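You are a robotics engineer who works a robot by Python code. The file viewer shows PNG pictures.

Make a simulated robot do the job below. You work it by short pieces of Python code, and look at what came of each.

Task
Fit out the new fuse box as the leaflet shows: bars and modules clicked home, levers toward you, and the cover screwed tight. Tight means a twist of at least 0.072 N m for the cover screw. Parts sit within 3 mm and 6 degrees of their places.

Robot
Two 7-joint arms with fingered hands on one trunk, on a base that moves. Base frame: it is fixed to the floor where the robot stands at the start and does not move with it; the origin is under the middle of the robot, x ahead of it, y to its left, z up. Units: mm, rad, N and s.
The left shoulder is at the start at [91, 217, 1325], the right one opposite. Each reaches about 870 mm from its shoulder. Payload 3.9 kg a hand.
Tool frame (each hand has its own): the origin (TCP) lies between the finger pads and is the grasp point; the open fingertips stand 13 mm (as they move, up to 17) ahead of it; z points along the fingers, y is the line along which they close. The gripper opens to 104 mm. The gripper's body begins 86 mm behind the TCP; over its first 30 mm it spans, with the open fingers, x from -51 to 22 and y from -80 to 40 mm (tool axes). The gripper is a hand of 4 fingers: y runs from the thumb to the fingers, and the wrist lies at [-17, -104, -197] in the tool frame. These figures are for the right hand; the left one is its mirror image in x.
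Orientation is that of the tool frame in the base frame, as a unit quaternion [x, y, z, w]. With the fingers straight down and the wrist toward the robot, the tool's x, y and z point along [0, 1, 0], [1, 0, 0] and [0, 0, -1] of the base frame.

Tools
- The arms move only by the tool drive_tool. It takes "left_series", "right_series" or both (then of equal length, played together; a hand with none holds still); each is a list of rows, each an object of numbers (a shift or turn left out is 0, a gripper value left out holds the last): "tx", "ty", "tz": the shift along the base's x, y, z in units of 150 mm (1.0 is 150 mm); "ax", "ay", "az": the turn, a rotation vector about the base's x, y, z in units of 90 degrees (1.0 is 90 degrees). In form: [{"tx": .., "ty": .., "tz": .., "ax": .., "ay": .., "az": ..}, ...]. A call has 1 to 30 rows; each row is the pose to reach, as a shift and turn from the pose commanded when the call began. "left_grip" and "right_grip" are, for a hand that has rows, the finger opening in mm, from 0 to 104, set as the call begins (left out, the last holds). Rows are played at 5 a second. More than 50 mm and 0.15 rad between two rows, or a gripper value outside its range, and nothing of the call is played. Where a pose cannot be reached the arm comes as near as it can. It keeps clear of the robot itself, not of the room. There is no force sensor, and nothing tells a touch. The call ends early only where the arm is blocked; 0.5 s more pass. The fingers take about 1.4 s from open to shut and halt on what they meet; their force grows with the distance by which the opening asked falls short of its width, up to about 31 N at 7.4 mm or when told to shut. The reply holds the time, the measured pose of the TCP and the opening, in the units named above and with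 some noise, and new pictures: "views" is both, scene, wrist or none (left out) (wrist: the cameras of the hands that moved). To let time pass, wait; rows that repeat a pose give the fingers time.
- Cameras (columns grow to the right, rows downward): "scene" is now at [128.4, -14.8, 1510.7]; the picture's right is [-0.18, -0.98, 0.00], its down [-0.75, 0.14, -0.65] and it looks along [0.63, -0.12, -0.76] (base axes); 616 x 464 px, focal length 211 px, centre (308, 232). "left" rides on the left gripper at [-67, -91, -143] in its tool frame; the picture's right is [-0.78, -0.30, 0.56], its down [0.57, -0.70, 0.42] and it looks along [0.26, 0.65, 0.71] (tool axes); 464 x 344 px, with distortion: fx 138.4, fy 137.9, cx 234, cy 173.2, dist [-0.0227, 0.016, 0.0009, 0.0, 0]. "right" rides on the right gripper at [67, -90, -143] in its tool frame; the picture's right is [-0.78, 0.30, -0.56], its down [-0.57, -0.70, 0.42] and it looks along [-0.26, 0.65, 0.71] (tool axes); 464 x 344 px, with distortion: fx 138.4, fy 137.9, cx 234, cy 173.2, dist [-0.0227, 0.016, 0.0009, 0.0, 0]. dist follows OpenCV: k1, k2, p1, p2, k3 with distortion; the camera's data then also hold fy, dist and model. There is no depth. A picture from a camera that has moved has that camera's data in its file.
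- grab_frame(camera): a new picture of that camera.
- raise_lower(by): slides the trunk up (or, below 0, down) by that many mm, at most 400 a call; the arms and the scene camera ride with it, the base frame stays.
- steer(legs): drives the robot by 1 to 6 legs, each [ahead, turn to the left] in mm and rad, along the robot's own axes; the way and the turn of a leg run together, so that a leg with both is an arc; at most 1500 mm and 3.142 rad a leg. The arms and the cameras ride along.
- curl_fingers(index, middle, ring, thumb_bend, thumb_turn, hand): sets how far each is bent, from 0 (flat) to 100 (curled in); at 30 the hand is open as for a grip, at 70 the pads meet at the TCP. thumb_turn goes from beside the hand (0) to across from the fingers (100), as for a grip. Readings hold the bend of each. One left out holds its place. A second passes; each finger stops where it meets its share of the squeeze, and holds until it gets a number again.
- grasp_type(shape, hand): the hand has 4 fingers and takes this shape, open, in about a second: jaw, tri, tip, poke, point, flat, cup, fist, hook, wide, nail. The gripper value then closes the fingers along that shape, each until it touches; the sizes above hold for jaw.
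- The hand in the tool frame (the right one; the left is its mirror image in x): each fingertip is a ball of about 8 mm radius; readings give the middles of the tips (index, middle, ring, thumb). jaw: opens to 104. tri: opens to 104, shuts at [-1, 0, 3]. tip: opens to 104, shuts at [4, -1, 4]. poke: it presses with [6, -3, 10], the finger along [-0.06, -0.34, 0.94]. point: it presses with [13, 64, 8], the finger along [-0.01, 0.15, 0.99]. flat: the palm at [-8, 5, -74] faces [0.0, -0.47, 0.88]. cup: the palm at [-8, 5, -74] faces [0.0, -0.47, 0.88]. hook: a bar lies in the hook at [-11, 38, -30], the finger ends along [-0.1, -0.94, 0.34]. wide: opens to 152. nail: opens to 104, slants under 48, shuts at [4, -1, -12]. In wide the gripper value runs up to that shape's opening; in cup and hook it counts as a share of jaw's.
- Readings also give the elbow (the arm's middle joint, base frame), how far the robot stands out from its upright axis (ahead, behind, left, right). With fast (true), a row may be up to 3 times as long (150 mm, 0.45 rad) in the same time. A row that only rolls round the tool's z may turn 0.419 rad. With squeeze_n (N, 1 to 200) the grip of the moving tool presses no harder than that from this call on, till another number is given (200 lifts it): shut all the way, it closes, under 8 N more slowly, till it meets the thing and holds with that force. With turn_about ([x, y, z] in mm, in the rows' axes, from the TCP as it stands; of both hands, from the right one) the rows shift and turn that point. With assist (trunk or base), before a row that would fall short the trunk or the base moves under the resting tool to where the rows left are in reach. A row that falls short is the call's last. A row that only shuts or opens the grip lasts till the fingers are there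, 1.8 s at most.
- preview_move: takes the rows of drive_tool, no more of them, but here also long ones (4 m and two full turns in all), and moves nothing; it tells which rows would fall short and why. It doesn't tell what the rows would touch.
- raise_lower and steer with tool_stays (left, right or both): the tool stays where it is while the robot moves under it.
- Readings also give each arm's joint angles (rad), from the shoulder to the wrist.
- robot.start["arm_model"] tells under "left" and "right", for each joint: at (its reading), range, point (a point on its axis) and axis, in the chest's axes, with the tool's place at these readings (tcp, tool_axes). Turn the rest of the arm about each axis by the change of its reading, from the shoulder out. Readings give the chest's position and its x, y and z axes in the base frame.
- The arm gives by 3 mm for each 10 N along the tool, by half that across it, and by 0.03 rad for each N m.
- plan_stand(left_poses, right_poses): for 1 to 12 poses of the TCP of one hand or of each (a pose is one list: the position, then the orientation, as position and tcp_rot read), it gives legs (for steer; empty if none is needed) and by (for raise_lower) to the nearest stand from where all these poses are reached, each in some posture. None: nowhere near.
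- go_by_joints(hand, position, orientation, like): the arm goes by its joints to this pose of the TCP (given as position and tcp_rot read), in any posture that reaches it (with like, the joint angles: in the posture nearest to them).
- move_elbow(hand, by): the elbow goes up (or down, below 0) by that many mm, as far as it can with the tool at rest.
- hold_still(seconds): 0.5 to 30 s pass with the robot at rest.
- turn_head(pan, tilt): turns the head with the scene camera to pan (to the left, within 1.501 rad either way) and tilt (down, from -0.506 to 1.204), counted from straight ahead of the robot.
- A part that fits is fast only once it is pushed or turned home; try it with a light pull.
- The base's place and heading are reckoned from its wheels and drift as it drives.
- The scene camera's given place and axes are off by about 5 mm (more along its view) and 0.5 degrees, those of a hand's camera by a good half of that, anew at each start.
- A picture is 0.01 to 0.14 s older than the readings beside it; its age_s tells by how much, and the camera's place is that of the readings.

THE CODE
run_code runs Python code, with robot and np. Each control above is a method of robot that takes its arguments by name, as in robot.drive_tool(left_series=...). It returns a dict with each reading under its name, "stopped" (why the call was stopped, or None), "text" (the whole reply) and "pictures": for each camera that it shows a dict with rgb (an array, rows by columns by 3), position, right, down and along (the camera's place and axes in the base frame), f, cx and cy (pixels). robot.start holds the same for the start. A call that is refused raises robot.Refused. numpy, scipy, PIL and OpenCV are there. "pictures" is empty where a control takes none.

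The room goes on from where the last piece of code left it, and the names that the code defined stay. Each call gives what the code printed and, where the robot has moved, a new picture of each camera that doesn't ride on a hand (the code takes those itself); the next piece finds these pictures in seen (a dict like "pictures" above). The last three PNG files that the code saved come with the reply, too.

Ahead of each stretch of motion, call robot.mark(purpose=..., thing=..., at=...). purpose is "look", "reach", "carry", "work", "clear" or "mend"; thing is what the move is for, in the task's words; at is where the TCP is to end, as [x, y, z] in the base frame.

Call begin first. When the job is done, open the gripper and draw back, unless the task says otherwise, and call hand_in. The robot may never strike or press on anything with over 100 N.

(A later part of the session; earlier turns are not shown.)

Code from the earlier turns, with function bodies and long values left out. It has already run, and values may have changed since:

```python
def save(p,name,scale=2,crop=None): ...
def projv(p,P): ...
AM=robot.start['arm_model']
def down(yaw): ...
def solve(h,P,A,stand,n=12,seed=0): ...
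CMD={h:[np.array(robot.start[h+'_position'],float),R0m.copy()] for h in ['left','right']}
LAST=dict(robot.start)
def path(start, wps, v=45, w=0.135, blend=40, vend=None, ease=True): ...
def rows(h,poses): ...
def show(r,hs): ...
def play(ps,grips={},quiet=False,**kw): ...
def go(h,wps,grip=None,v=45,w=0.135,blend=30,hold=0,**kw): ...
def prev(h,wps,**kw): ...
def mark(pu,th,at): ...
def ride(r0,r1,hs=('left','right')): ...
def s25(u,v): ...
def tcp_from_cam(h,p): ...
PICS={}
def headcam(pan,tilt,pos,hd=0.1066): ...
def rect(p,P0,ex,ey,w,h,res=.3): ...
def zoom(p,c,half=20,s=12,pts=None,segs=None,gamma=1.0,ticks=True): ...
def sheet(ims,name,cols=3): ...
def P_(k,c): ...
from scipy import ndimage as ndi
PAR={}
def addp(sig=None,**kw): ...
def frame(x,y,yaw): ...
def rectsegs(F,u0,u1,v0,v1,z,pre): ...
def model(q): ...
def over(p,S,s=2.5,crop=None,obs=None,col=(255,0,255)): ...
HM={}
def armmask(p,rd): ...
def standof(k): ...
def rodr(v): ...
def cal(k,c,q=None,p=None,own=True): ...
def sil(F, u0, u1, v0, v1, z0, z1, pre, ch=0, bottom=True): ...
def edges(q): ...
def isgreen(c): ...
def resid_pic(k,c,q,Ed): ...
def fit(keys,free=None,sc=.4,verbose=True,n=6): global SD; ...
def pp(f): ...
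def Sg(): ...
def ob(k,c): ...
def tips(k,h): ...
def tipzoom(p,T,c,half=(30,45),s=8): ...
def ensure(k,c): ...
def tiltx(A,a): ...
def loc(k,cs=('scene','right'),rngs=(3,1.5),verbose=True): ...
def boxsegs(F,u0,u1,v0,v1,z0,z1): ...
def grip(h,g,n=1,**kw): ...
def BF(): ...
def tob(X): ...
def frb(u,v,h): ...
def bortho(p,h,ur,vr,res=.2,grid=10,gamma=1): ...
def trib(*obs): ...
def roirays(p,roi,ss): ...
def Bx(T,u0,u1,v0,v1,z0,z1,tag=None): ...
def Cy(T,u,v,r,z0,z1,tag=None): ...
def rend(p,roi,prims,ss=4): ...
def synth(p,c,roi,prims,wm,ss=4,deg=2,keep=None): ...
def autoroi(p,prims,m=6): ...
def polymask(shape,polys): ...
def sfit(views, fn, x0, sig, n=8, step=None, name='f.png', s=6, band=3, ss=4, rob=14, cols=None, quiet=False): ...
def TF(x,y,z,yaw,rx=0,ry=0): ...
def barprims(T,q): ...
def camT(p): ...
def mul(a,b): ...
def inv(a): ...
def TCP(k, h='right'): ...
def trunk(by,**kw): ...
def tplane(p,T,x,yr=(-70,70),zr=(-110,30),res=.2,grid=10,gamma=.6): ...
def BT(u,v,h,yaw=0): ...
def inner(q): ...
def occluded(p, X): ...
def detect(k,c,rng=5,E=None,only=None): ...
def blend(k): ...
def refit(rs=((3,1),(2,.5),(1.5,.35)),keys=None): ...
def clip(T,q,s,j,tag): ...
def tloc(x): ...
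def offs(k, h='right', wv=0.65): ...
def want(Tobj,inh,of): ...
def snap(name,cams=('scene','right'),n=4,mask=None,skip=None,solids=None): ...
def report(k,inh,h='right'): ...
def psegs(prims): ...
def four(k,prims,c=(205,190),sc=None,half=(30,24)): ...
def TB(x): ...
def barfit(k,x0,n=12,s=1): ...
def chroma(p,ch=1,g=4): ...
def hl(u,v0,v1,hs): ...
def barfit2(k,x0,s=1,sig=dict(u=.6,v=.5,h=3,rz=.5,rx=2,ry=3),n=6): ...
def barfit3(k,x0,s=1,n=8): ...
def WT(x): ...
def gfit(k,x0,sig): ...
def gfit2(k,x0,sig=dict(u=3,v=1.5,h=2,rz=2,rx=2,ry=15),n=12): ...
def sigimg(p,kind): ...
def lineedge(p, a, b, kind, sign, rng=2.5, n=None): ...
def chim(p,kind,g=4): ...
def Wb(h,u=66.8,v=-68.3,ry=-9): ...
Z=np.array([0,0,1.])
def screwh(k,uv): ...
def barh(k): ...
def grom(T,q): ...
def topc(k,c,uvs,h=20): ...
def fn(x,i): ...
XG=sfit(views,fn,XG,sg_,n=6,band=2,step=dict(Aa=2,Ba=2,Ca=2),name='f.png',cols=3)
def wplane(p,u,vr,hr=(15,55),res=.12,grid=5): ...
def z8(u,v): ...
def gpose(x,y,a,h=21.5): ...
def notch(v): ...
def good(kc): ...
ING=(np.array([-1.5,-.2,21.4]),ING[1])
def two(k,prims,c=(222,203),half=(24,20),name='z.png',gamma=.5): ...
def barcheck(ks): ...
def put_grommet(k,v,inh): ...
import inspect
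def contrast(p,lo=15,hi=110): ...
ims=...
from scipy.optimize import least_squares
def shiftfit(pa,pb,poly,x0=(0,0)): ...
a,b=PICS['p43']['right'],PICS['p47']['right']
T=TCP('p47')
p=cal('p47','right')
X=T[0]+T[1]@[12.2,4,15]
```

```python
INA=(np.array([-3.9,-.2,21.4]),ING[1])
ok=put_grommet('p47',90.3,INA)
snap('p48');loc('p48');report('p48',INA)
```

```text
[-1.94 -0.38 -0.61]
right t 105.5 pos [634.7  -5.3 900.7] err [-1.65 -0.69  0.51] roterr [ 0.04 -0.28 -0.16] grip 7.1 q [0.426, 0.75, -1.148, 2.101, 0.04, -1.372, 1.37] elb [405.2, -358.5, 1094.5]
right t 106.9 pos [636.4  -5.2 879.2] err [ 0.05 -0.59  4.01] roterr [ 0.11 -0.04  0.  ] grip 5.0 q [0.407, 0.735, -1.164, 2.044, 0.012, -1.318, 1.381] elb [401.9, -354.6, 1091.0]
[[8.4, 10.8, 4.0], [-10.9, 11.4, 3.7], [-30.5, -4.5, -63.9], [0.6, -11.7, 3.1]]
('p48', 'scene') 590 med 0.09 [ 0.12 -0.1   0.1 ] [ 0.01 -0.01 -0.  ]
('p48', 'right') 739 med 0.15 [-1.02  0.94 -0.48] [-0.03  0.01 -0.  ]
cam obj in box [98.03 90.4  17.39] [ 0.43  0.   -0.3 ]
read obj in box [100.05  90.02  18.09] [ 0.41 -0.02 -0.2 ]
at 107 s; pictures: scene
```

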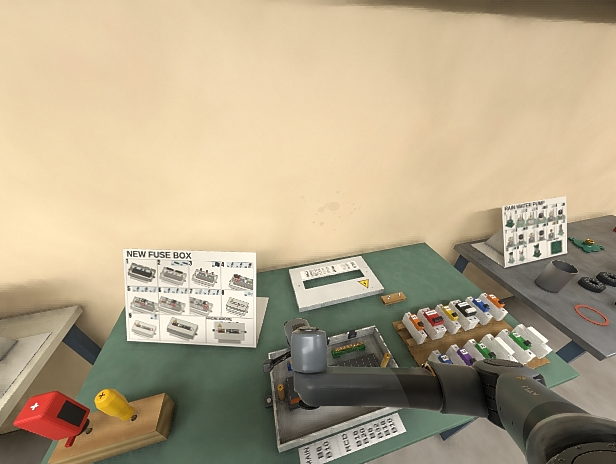

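```python
c=CMD['right'][0].copy()
mark('clear','grommet',c+70*Z)
go('right',[(c+4.2*Z,None,5)],blend=2)
go('right',[(c+6*Z,None,1),(c+70*Z,None,30)],grip=27,blend=10)
snap('p49');loc('p49')
save(PICS['p49']['right'],'a.png',3)
save(PICS['p46']['scene'],'b.png',7,(380,270,570,400))
```

```text
right t 107.4 pos [636.4  -5.1 879.5] err [ 0.05 -0.49  0.11] roterr [0.18 0.21 0.  ] grip 4.9 q [0.407, 0.735, -1.162, 2.049, 0.016, -1.325, 1.379] elb [401.9, -354.6, 1091.0]
right t 109.7 pos [635.5  -4.9 944.7] err [-0.85 -0.29 -0.49] roterr [0.09 0.29 0.  ] grip 27.4 q [0.463, 0.768, -1.089, 2.203, 0.126, -1.473, 1.337] elb [419.7, -359.2, 1104.7]
('p49', 'scene') 579 med 0.09 [ 0.19 -0.22  0.13] [ 0.01 -0.01  0.01]
('p49', 'right') 839 med 0.16 [-1.1   0.26  0.  ] [-0.07  0.05 -0.04]
at 110 s; pictures: scene, a.png, b.png
```

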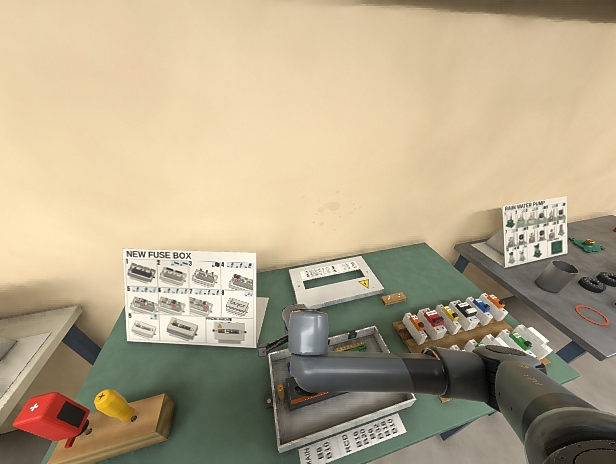

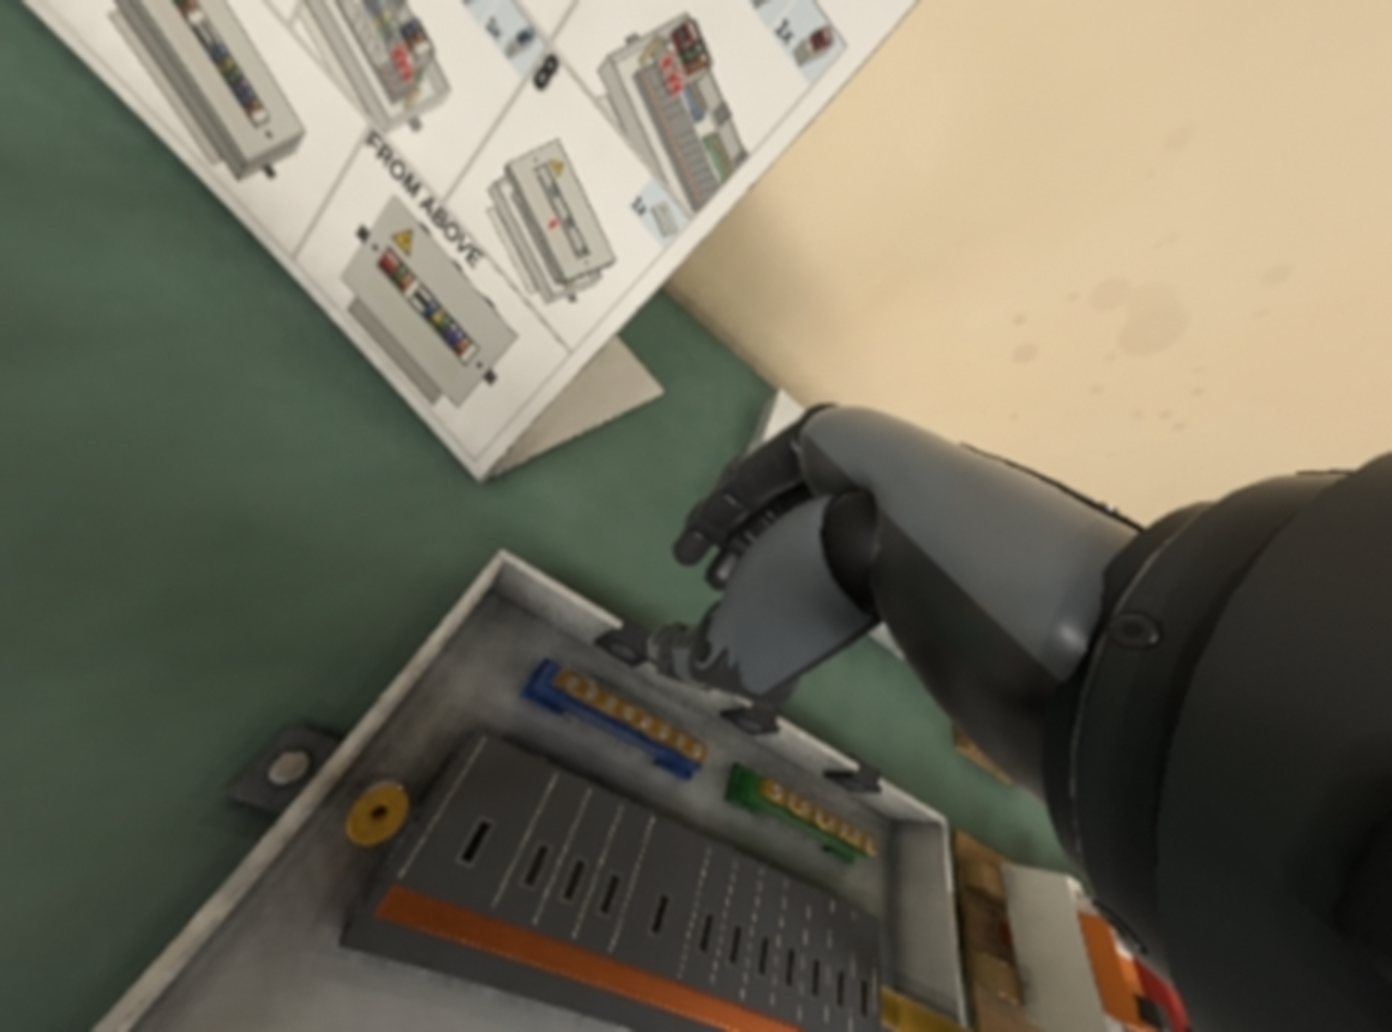

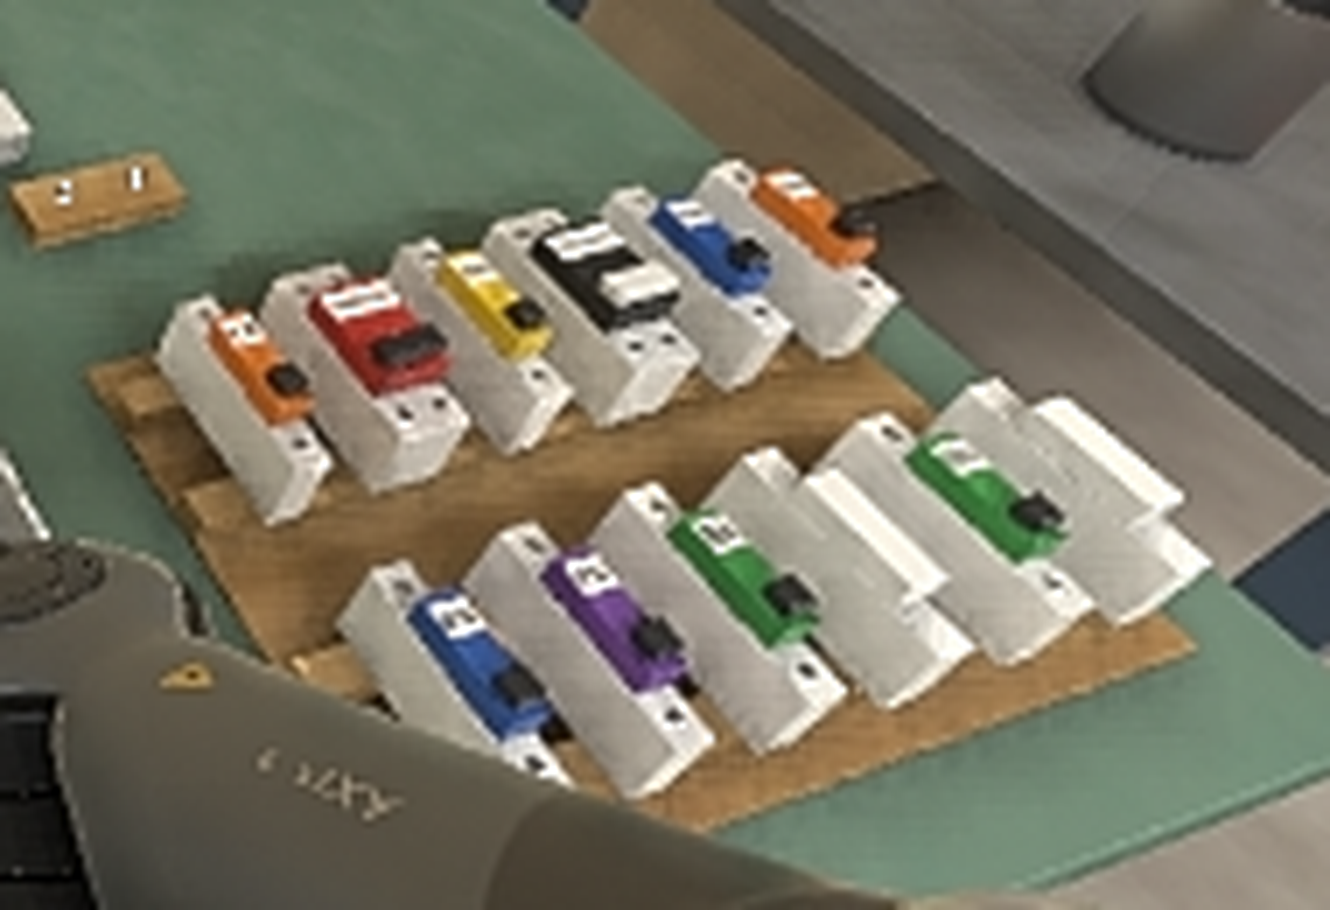

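```python
print([ (k,[c for c in('scene','right','left') if c in PICS[k]],standof(k)) for k in PICS])
ims=[bortho(cal('p46','scene'),81,(-130,130),(-640,-240),.45,20),bortho(cal('p2','right'),81,(-130,130),(-640,-240),.45,20),bortho(cal('p20','right'),81,(-130,130),(-640,-240),.45,20),bortho(cal('p2','scene'),81,(-130,130),(-640,-240),.45,20)]
sheet(ims,'z.png',2)
save(PICS['p2']['right'],'a.png',3)
save(PICS['p20']['right'],'b.png',3)
```

```text
[('p0', ['scene', 'right', 'left'], 0), ('p1', ['scene', 'left'], 0), ('p2', ['scene', 'right', 'left'], 1), ('p3', ['scene', 'right'], 1), ('p4', ['scene', 'right', 'left'], 1), ('p5', ['scene'], 1), ('p6', ['scene', 'right', 'left'], 1), ('p7', ['scene', 'right'], 1), ('p8', ['scene', 'right'], 1), ('p9', ['scene', 'right'], 1), ('p10', ['scene', 'right'], 1), ('p11', ['scene', 'right'], 1), ('p12', ['scene', 'right'], 1), ('p13', ['scene', 'right'], 1), ('p14', ['scene', 'right'], 1), ('p15', ['scene', 'right'], 1), ('p16', ['scene', 'right'], 1), ('p17', ['scene', 'right'], 1), ('p18', ['scene', 'right'], 1), ('p19', ['scene', 'right'], 1), ('p20', ['scene', 'right'], 1), ('p21', ['scene', 'right'], 1), ('p22', ['scene', 'right'], 1), ('p23', ['scene', 'right'], 1), ('p24', ['scene', 'right'], 1), ('p25', ['scene', 'right'], 1), ('p26', ['scene', 'right'], 1), ('p27', ['scene', 'right'], 1), ('p28', ['scene', 'right'], 1), ('p29', ['scene', 'right'], 1), ('p30', ['scene', 'right'], 1), ('p31', ['scene', 'right'], 1), ('p32', ['scene', 'right'], 1), ('p33', ['scene', 'right'], 1), ('p34', ['scene', 'right'], 1), ('p35', ['scene', 'right'], 1), ('p36', ['scene', 'right'], 1), ('p37', ['scene', 'right'], 1), ('p38', ['scene', 'right'], 1), ('p39', ['scene', 'right'], 1), ('p40', ['scene', 'right'], 1), ('p41', ['scene', 'right'],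 1), ('p42', ['scene', 'right'], 1), ('p43', ['scene', 'right'], 1), ('p44', ['scene', 'right'], 1), ('p45', ['scene', 'right'], 1), ('p46', ['scene', 'right'], 1), ('p47', ['scene', 'right'], 1), ('p48', ['scene', 'right'], 1), ('p49', ['scene', 'right'], 1)]
at 110 s; pictures: z.png, a.png, b.png
```

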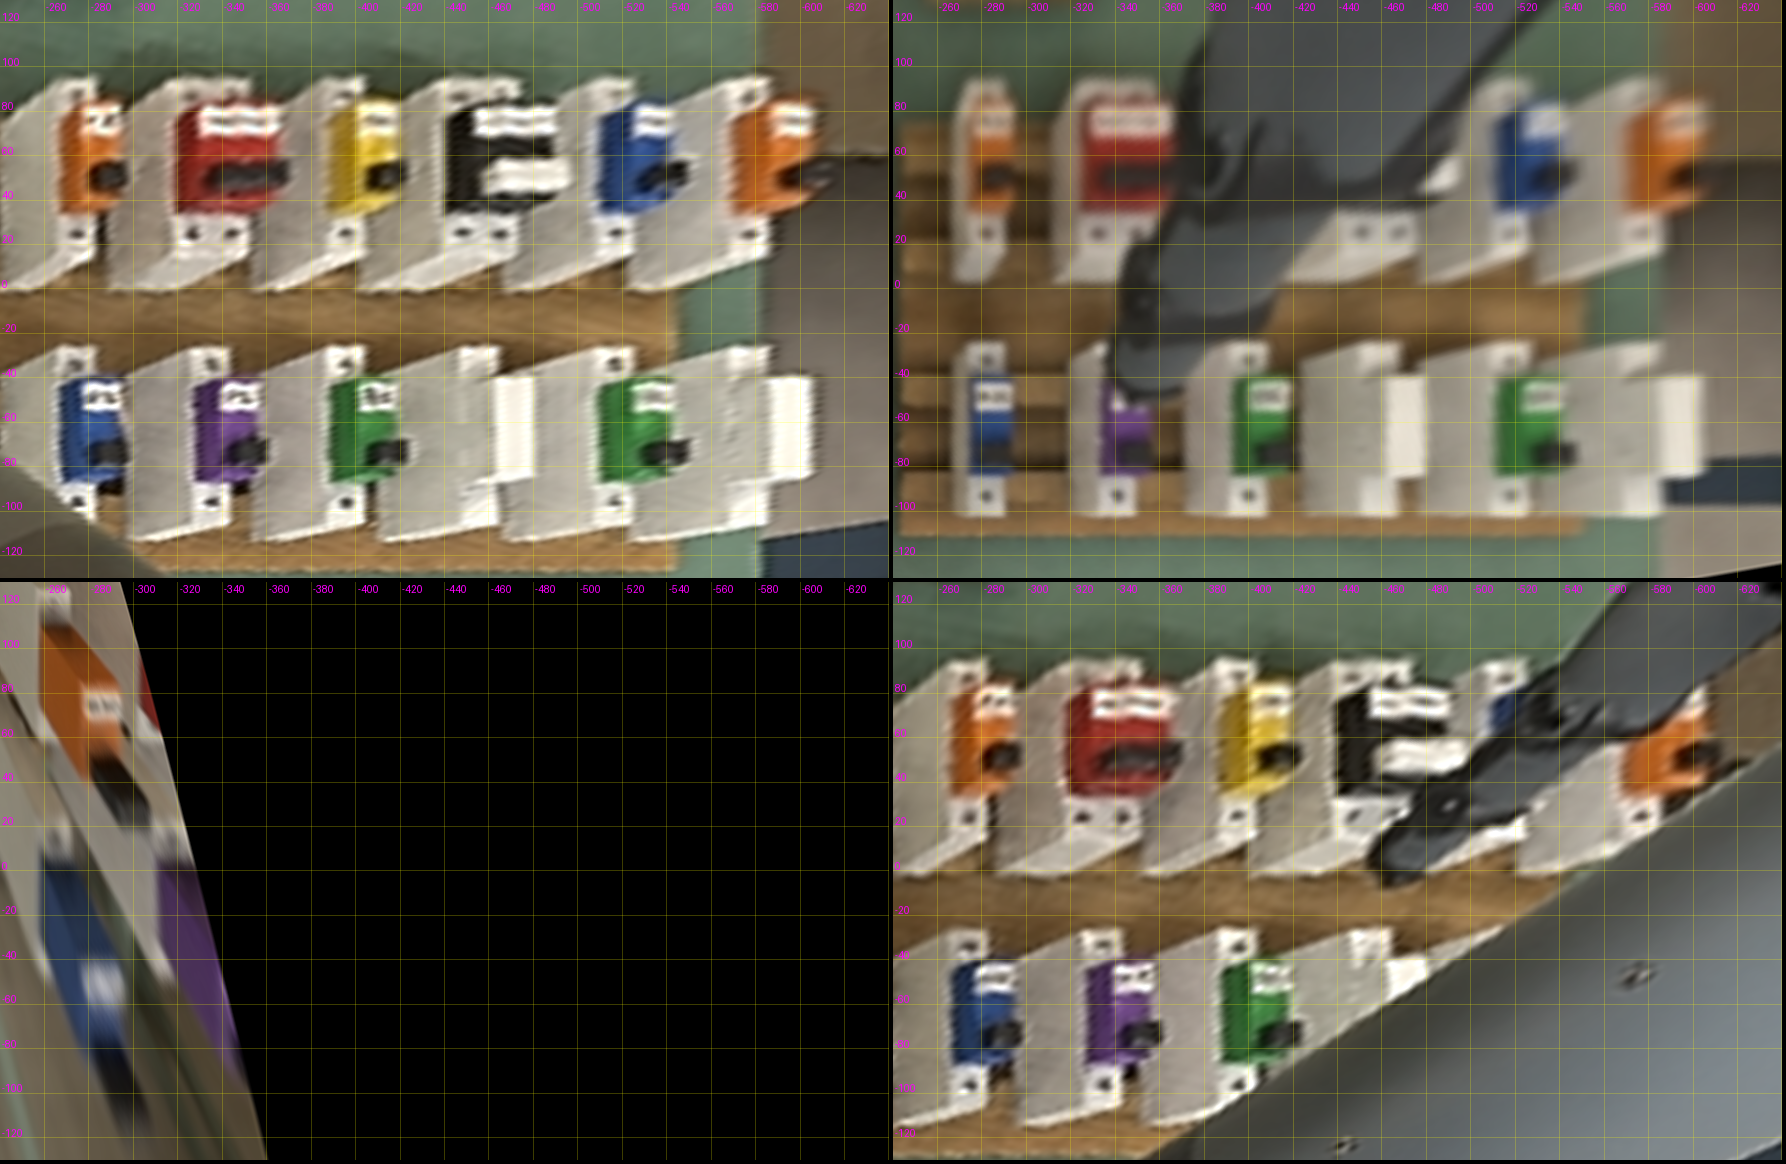

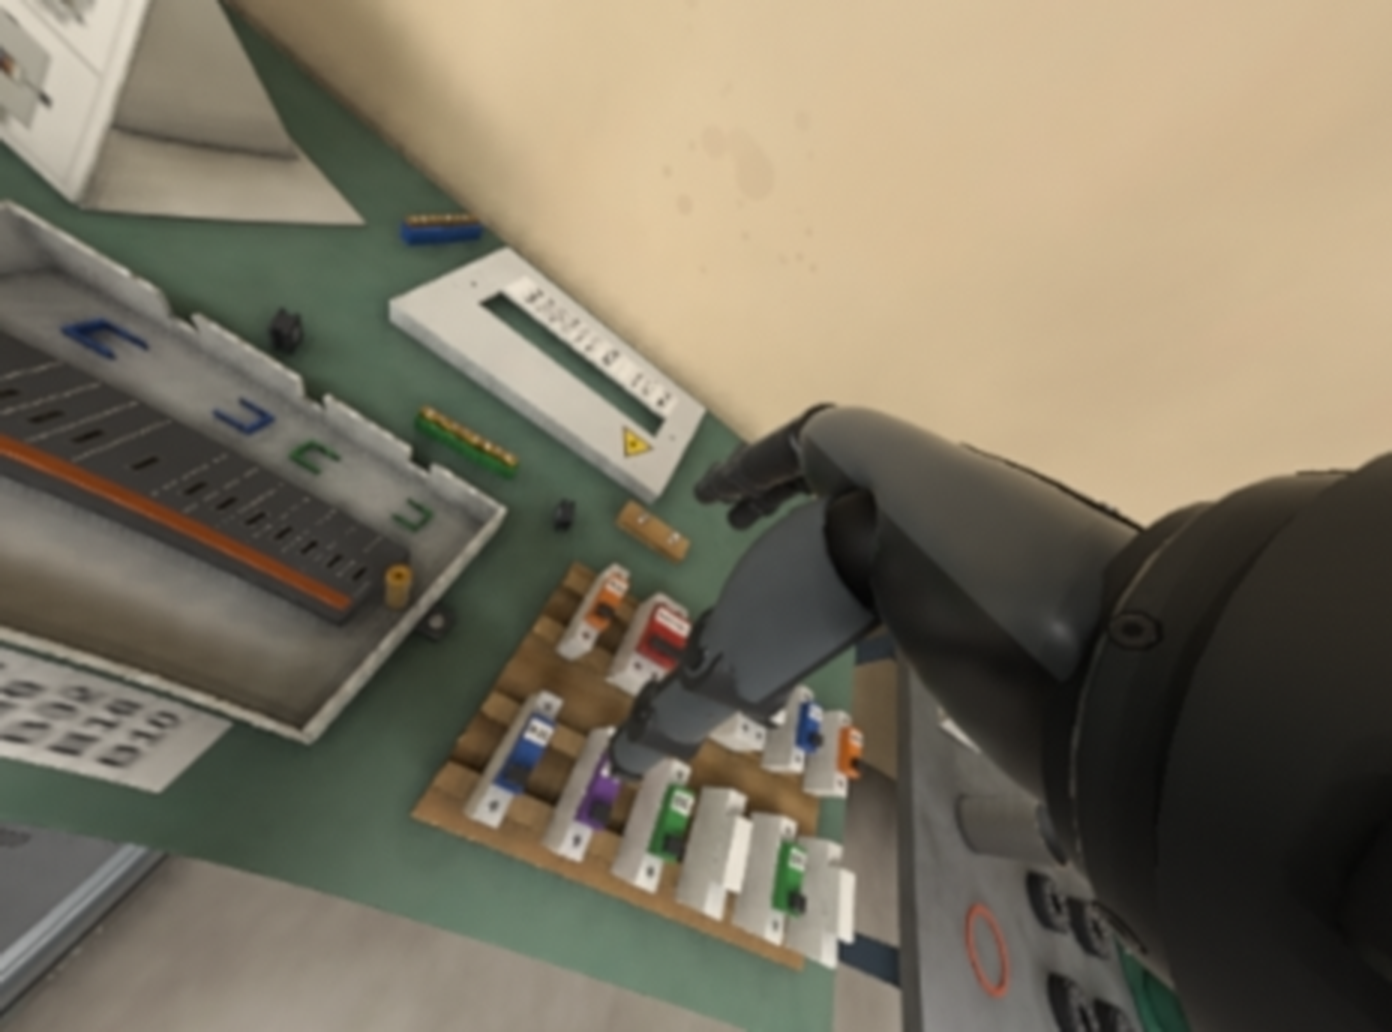

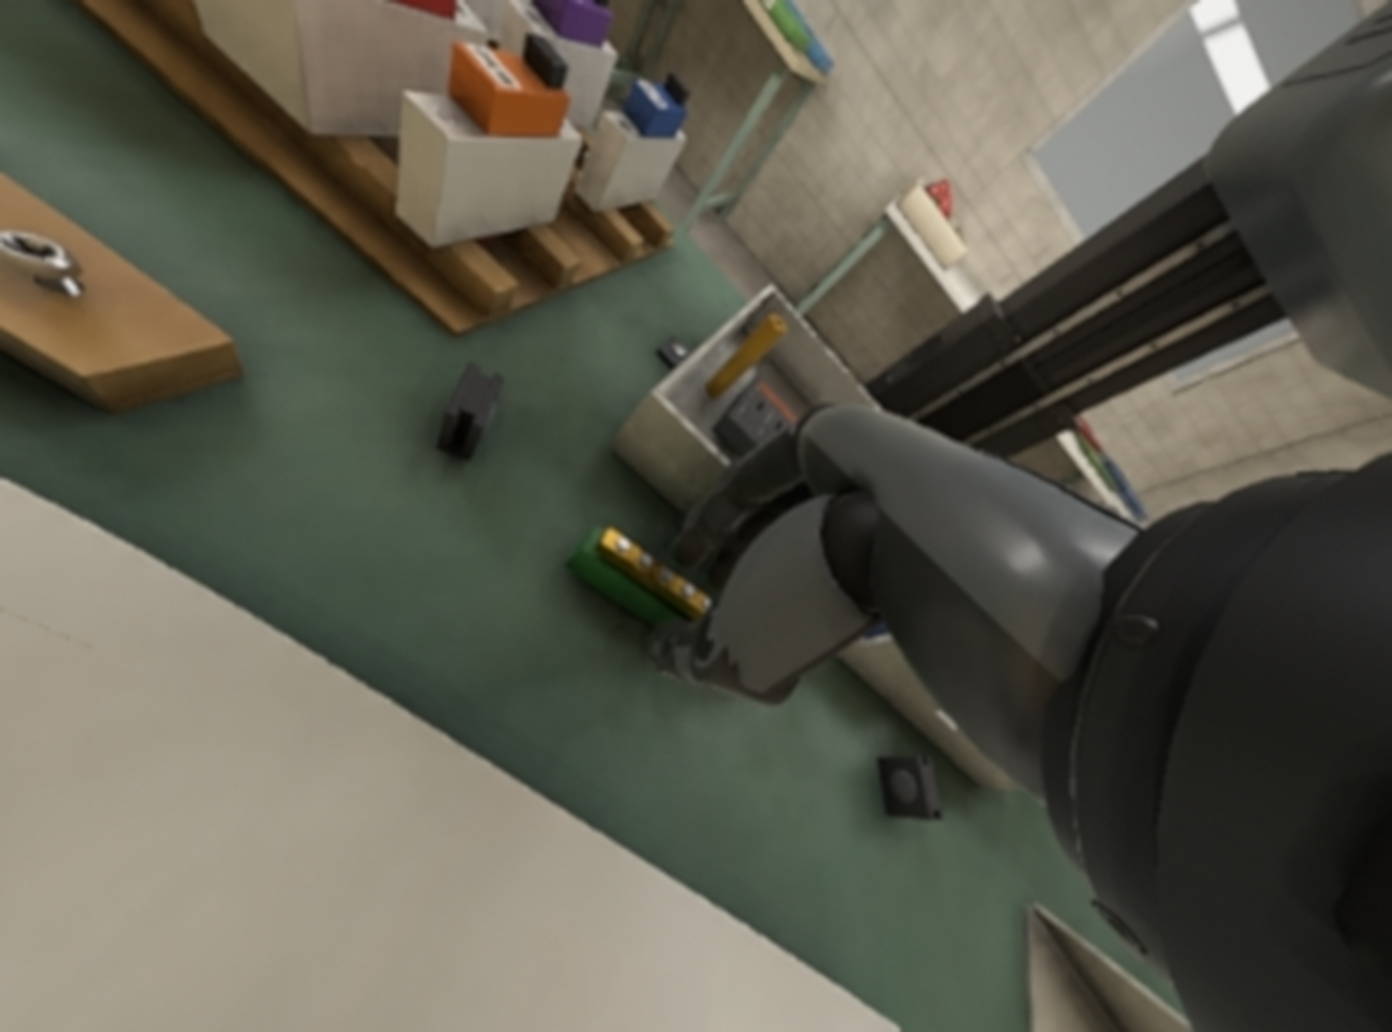

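```python
def modp(T,q,w=1,tag='',lever=True,blade=False):
    W=(q['W']+(w-1)*18.3)/2;L=q['L']/2;N=q['N']/2;Wn=W-q['dn']
    o=[Bx(T,-L,L,-W,W,0,q['Hb'],'b'+tag),Bx(T,-N,N,-Wn,Wn,q['Hb']-.01,q['Hn'],'n'+tag)]
    if lever:
        lw=W-q['dl'];o+=[Bx(T,q['lu']-q['lL']/2,q['lu']+q['lL']/2,-lw,lw,q['Hn']-.01,q['Hl'],'l'+tag)]
        lw=W-q['dw'];o+=[Bx(T,q['tu']-q['tL']/2,q['tu']+q['tL']/2,-lw,lw,q['Hn']-.01,q['Hn']+.2,'t'+tag)]
    if blade: o+=[Bx(T,-q['bl']/2,q['bl']/2,-q['bw']/2,q['bw']/2,-q['bh'],.01,'k'+tag)]
    return o
MQ=dict(W=17.8,L=82,N=46,dn=0.0,Hb=44,Hn=59.5,Hl=68.5,dl=3.5,lu=-12,lL=10,tu=13,tL=12,dw=1,h0=21.5,bl=10,bw=2,bh=10)
NAMES=['o1','MAIN','ye','RCD','bl2','o2','bl1','pu','g1','w1','g2','w2']
MW={n:2 if n in('MAIN','RCD') else 1 for n in NAMES}
for i,n in enumerate(NAMES):
    MQ[n+'u']=61.5 if i<6 else -61.5;MQ[n+'v']=-286-62*(i%6);MQ[n+'a']=0.
def Tm(q,n): return BT(q[n+'u'],q[n+'v'],q['h0'],q[n+'a'])
def allm(q,ns): 
    o=[]
    for n in ns:o+=modp(Tm(q,n),q,MW[n],n,n[0]!='w')
    return o
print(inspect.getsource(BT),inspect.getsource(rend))
pr=allm(MQ,['o1','MAIN','bl1'])
sheet([zoom(cal('p20','right'),(175,45),(60,45),8,segs=psegs(pr)),zoom(cal('p45','right'),(330,298),(60,45),8,segs=psegs(pr)),zoom(cal('p46','scene'),(440,345),(60,45),8,segs=psegs(pr)),zoom(cal('p2','right'),(200,230),(60,45),8,segs=psegs(pr))],'z.png',2)
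```

```text
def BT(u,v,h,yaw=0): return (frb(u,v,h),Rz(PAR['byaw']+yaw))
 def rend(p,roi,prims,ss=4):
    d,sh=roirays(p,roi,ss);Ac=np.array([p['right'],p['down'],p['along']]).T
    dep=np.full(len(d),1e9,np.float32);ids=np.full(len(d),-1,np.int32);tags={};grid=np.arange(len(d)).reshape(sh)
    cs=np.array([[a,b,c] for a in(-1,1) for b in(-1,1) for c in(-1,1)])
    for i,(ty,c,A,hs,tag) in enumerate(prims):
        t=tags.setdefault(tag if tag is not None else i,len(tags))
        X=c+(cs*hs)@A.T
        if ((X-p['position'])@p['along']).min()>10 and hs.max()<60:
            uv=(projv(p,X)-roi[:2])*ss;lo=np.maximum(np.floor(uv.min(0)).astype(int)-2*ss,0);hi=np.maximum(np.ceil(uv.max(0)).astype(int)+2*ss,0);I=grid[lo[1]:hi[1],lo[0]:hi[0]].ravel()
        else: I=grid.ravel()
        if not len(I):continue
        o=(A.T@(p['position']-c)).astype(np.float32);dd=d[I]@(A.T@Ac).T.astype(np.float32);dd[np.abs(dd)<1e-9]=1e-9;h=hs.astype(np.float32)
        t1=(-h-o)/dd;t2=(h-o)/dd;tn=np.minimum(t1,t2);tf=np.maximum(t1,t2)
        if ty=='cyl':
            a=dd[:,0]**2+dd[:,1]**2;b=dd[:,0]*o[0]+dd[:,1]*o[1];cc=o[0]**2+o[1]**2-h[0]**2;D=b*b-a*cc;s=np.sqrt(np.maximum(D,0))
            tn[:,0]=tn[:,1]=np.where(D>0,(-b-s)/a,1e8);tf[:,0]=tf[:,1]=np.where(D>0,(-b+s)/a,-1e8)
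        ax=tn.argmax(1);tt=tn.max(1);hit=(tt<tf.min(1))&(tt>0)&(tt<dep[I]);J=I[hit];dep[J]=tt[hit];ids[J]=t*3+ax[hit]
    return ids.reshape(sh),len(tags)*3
at 110 s; pictures: z.png
```

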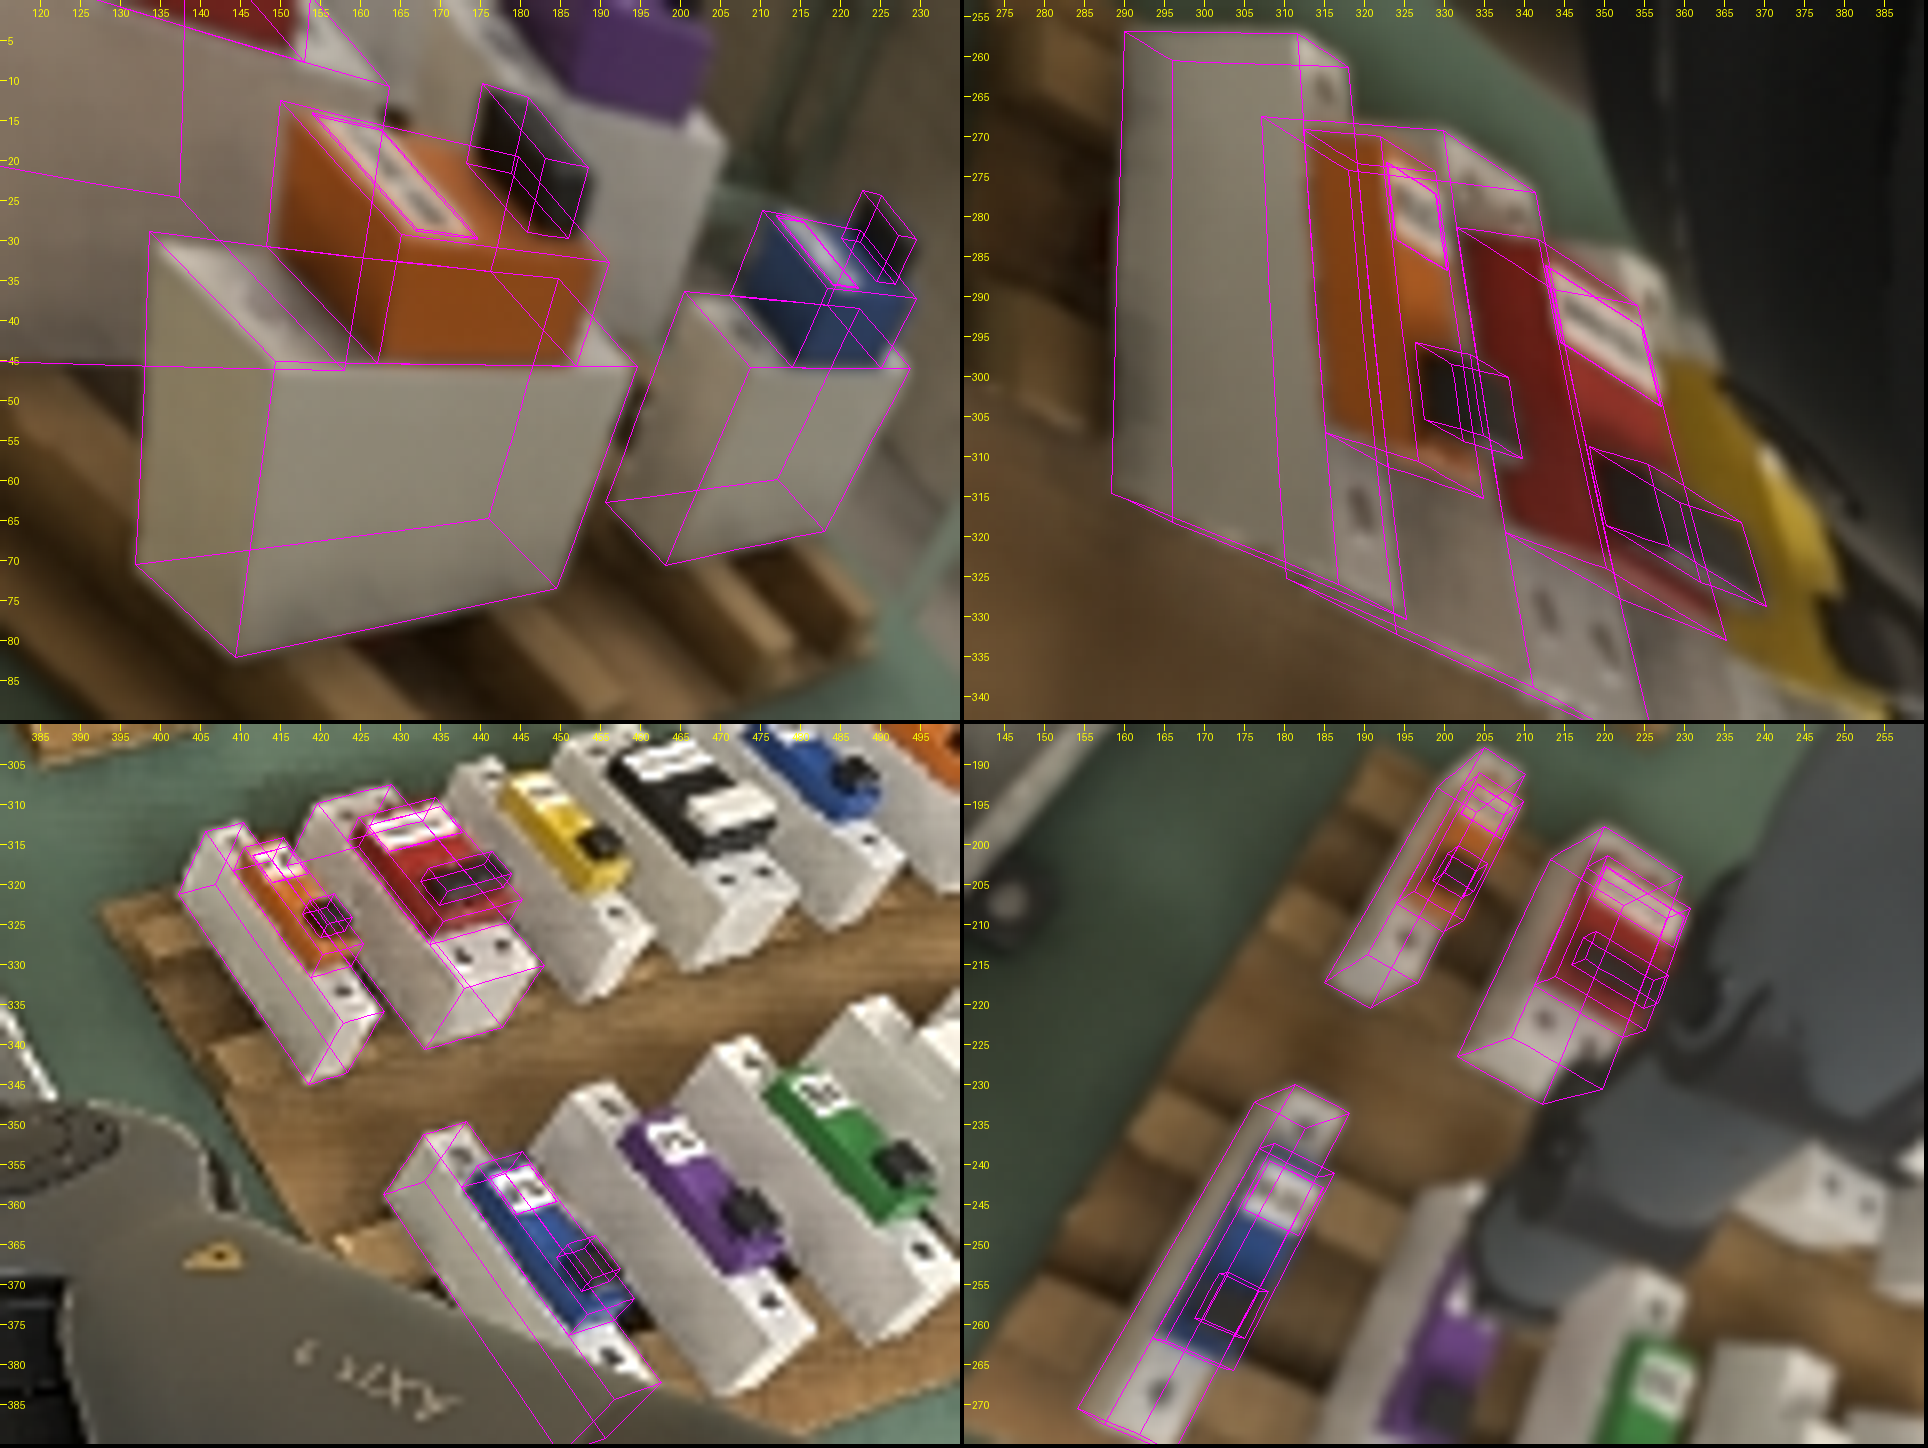

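```python
import time
t0=time.time()
ns=['o1','MAIN','bl1','pu','ye']
views=[(cal('p20','right'),'right',None,(125,0,235,88)),(cal('p45','right'),'right',HM['right'],(283,250,380,344)),(cal('p2','right'),'right',[[(200,250),(212,228),(222,222),(232,205),(260,190),(260,290),(200,290)]],(148,182,232,280))]
sig={k:2 for k in['W','L','N','Hb','Hn','Hl','h0','lu','lL','dl','tu','tL']}
for n in['o1','MAIN','bl1']: sig.update({n+'u':2,n+'v':2})
sig.update({'o1a':2,'puv':2})
MQ=sfit(views,lambda q,i:allm(q,ns),MQ,sig,n=4,ss=3)
print(time.time()-t0)
```

```text
W=17.32(0.10), L=83.26(0.15), N=45.01(0.16), Hb=42.59(0.11), Hn=58.36(0.12), Hl=66.89(0.17), h0=22.86(0.11), lu=-13.57(0.11), lL=10.92(0.20), dl=2.64(0.11), tu=12.96(0.10), tL=13.55(0.20), o1u=62.26(0.08), o1v=-285.37(0.07), MAINu=62.42(0.08), MAINv=-348.09(0.12), bl1u=-61.66(0.13), bl1v=-285.88(0.09), o1a=0.73(0.11), puv=-347.84(0.13) rms [7.8, 7.8, 8.4]
26.340524435043335
at 110 s; pictures: f.png
```

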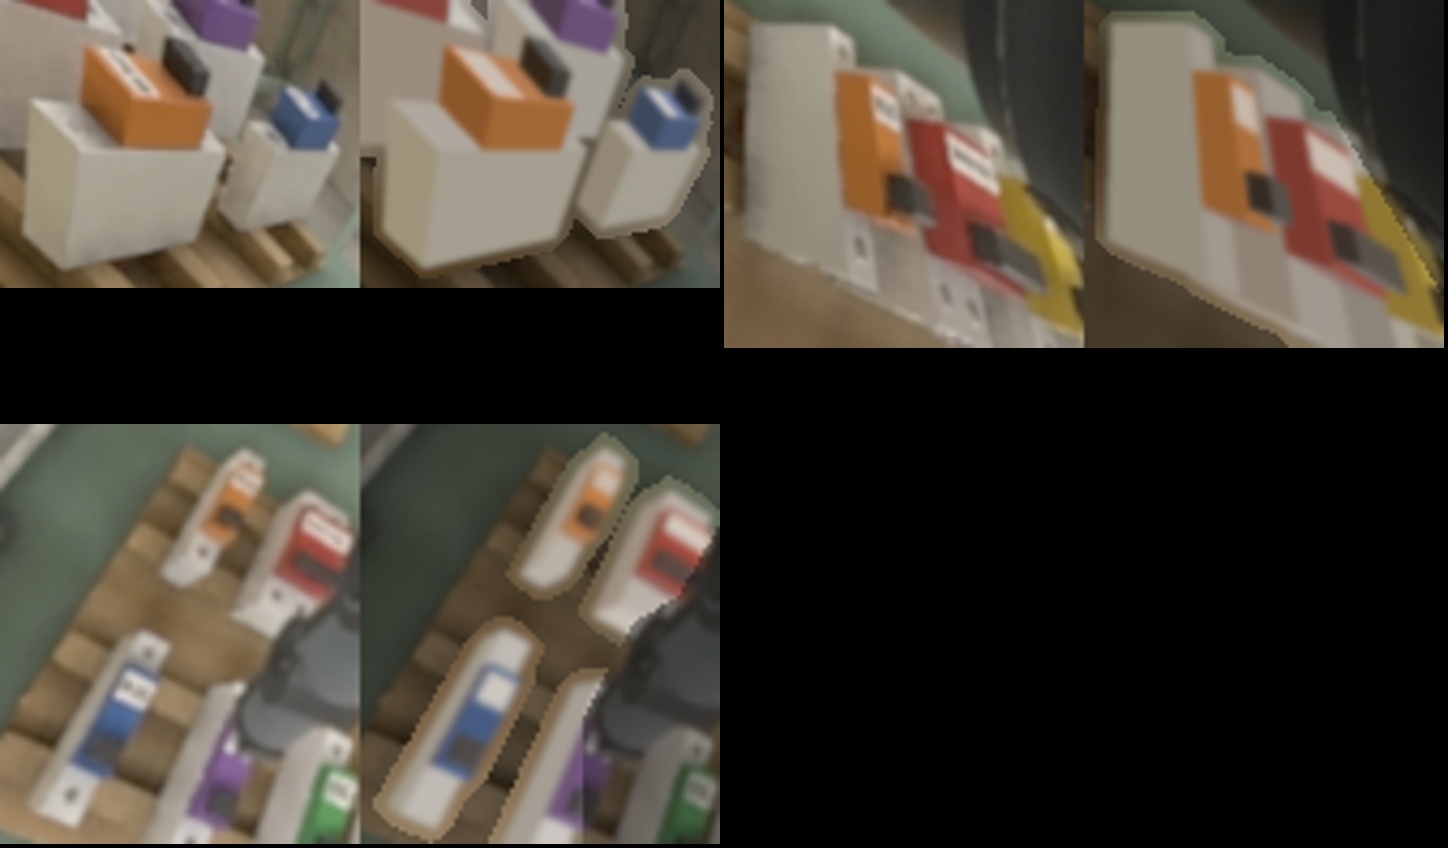

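```python
t0=time.time()
for i,n in enumerate(NAMES):
    MQ[n+'u']=62.2 if i<6 else -61.7;MQ[n+'v']=-285.7-62*(i%6);MQ[n+'a']=0.
thumb2=[(200,250),(212,228),(222,222),(232,205),(245,185),(300,185),(300,205),(262,232),(240,240),(228,252),(210,262),(202,258)]
views=[(cal('p46','scene'),'scene',[[(380,345),(410,352),(412,361),(470,385),(500,400),(380,400)]],(398,286,560,390)),(cal('p2','right'),'right',[thumb2],(148,182,295,330))]
M2=dict(MQ)
for grp in (NAMES[:3],NAMES[3:6],NAMES[6:9],NAMES[9:]):
    sig={}
    for n in grp: sig.update({n+'u':2,n+'v':2,n+'a':1.5})
    M2=sfit(views,lambda q,i:allm(q,NAMES),M2,sig,n=2,ss=3,name='f.png' if grp[0]=='w1' else None,cols=1)
print(time.time()-t0)
```

```text
o1u=62.08(0.10), o1v=-285.45(0.10), o1a=0.03(0.19), MAINu=62.16(0.08), MAINv=-347.50(0.12), MAINa=-0.28(0.19), yeu=62.29(0.11), yev=-409.63(0.15), yea=0.12(0.25) rms [11.3, 9.0]
RCDu=62.31(0.06), RCDv=-471.55(0.13), RCDa=-0.07(0.15), bl2u=62.26(0.10), bl2v=-533.42(0.13), bl2a=-0.46(0.21), o2u=62.31(0.09), o2v=-595.69(0.12), o2a=-0.06(0.22) rms [11.3, 9.0]
bl1u=-61.65(0.08), bl1v=-285.80(0.08), bl1a=0.11(0.16), puu=-61.51(0.07), puv=-347.61(0.08), pua=-0.08(0.15), g1u=-61.62(0.07), g1v=-409.60(0.08), g1a=-0.01(0.15) rms [11.2, 9.0]
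w1u=-61.70(0.08), w1v=-471.16(0.09), w1a=-0.15(0.16), g2u=-61.67(0.07), g2v=-533.56(0.11), g2a=-0.43(0.17), w2u=-61.67(0.08), w2v=-595.59(0.09), w2a=-0.04(0.18) rms [11.2, 8.9]
77.44490218162537
at 110 s; pictures: f.png
```

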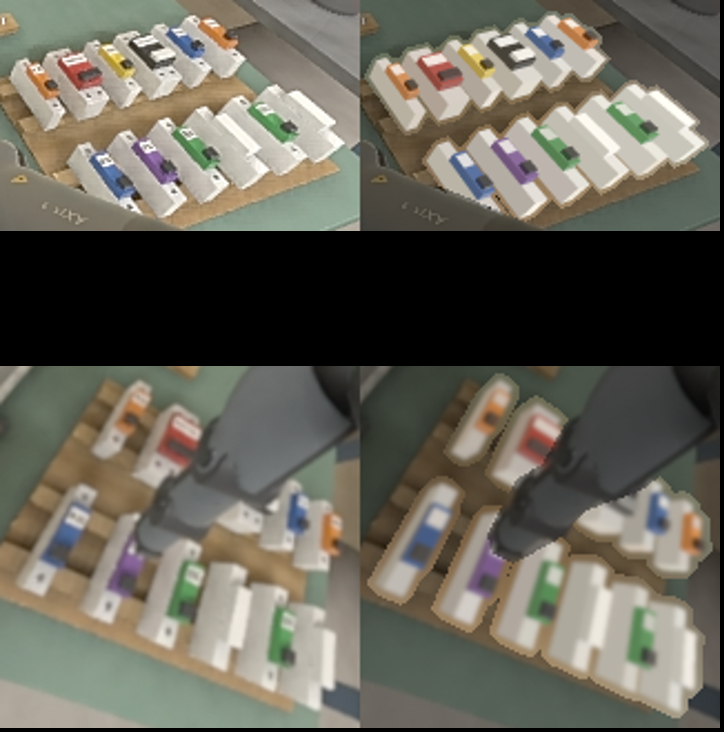

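```python
MQ=M2
for i,n in enumerate(NAMES):
    MQ[n+'u']=62.2 if i<6 else -61.65;MQ[n+'v']=-285.6-62*(i%6);MQ[n+'a']=0.
print(np.array(AM['right']['range']).T)
print({k:v for k,v in LAST.items() if 'out' in k or 'chest' in k or 'robot' in k or 'elbow' in k})
print({k:round(PAR[k],1) for k in['tu0','tu1','tv0','tv1','tyaw']})
A0=down(PAR['byaw'])
def legs2stand(legs,s=(165,10,6.1)):
    x,y,h=s;h=np.radians(h)
    for L,a in legs:
        m=L*np.sinc(a/2/np.pi);x+=m*np.cos(h+a/2);y+=m*np.sin(h+a/2);h+=a
    return x,y,np.degrees(h)
KP=[(62,-595,78),(62,-595,150),(-62,-595,78),(-62,-286,78),(-62,-286,150),(-62,-348,172),(-20,-200,165),(0,-119,78),(0,-119,140),(0,110,78),(0,100,140)]
for legs,cz in [([[-170,0],[0,-.75],[175,.35]],1345),([[-200,0],[0,-.8],[200,.4]],1345),([[-200,0],[0,-.8],[200,.4]],1380),([[-220,0],[0,-.85],[200,.55]],1360),([[-60,-.35]],1330)]:
    s=legs2stand(legs);print(legs,cz,np.round(s,1),tob(np.r_[s[:2],840])[:2])
    o=[]
    for kp in KP:
        r=solve('right',frb(*kp),A0,(*s,cz),n=6);o.append(round(r[0][0],2) if r else None)
    print('   ',o)
```

```text
[[-1.15 -0.4  -2.57  0.03 -2.86 -2.01 -3.  ]
 [ 2.97  2.57  2.57  2.51  2.86  2.01  3.  ]]
{'left_elbow': [138.6, 512.4, 1240.4], 'right_elbow': [419.7, -359.2, 1104.7], 'robot x, y, heading': [163.2, 11.6, 0.107], 'stands out': [526.0, 239.0, 569.0, 464.0], 'chest position': [165.1, 8.8, 1297.0], 'chest axes': [[0.9943, 0.1069, -0.0001], [-0.1069, 0.9943, -0.0002], [0.0001, 0.0002, 1.0]], "right joints allow a turn about the tool's z of": [0.698, -4.538]}
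{'tu0': np.float64(-159.0), 'tu1': np.float64(478.8), 'tv0': np.float64(-678.0), 'tv1': np.float64(681.4), 'tyaw': np.float64(6.3)}
[[-170, 0], [0, -0.75], [175, 0.35]] 1345 [151.3 -86.7 -16.8] [-390.88   66.57]
    [0.91, 1.13, 1.09, 0.36, 0.21, 0.24, 0.27, 0.51, 0.37, 0.16, 0.45]
[[-200, 0], [0, -0.8], [200, 0.4]] 1345 [ 141.1 -105.4  -16.8] [-403.1    49.14]
    [0.96, 1.14, 1.04, 0.37, 0.24, 0.25, 0.27, 0.51, 0.42, 0.14, 0.46]
[[-200, 0], [0, -0.8], [200, 0.4]] 1380 [ 141.1 -105.4  -16.8] [-403.1    49.14]
    [0.8, 1.08, 1.14, 0.48, 0.29, 0.32, 0.35, 0.41, 0.5, 0.11, 0.42]
[[-220, 0], [0, -0.85], [200, 0.55]] 1360 [ 122.5 -102.6  -11.1] [-421.31   54.  ]
    [0.89, 1.13, 1.1, 0.41, 0.26, 0.27, 0.29, 0.45, 0.43, 0.4, 0.49]
[[-60, -0.35]] 1330 [105.4  14.1 -14. ] [-425.29  171.81]
    [None, None, 0.4, 0.53, 0.39, 0.5, 0.37, 0.5, 0.4, 0.42, 0.5]
at 110 s; pictures: none, as the robot has not moved
```

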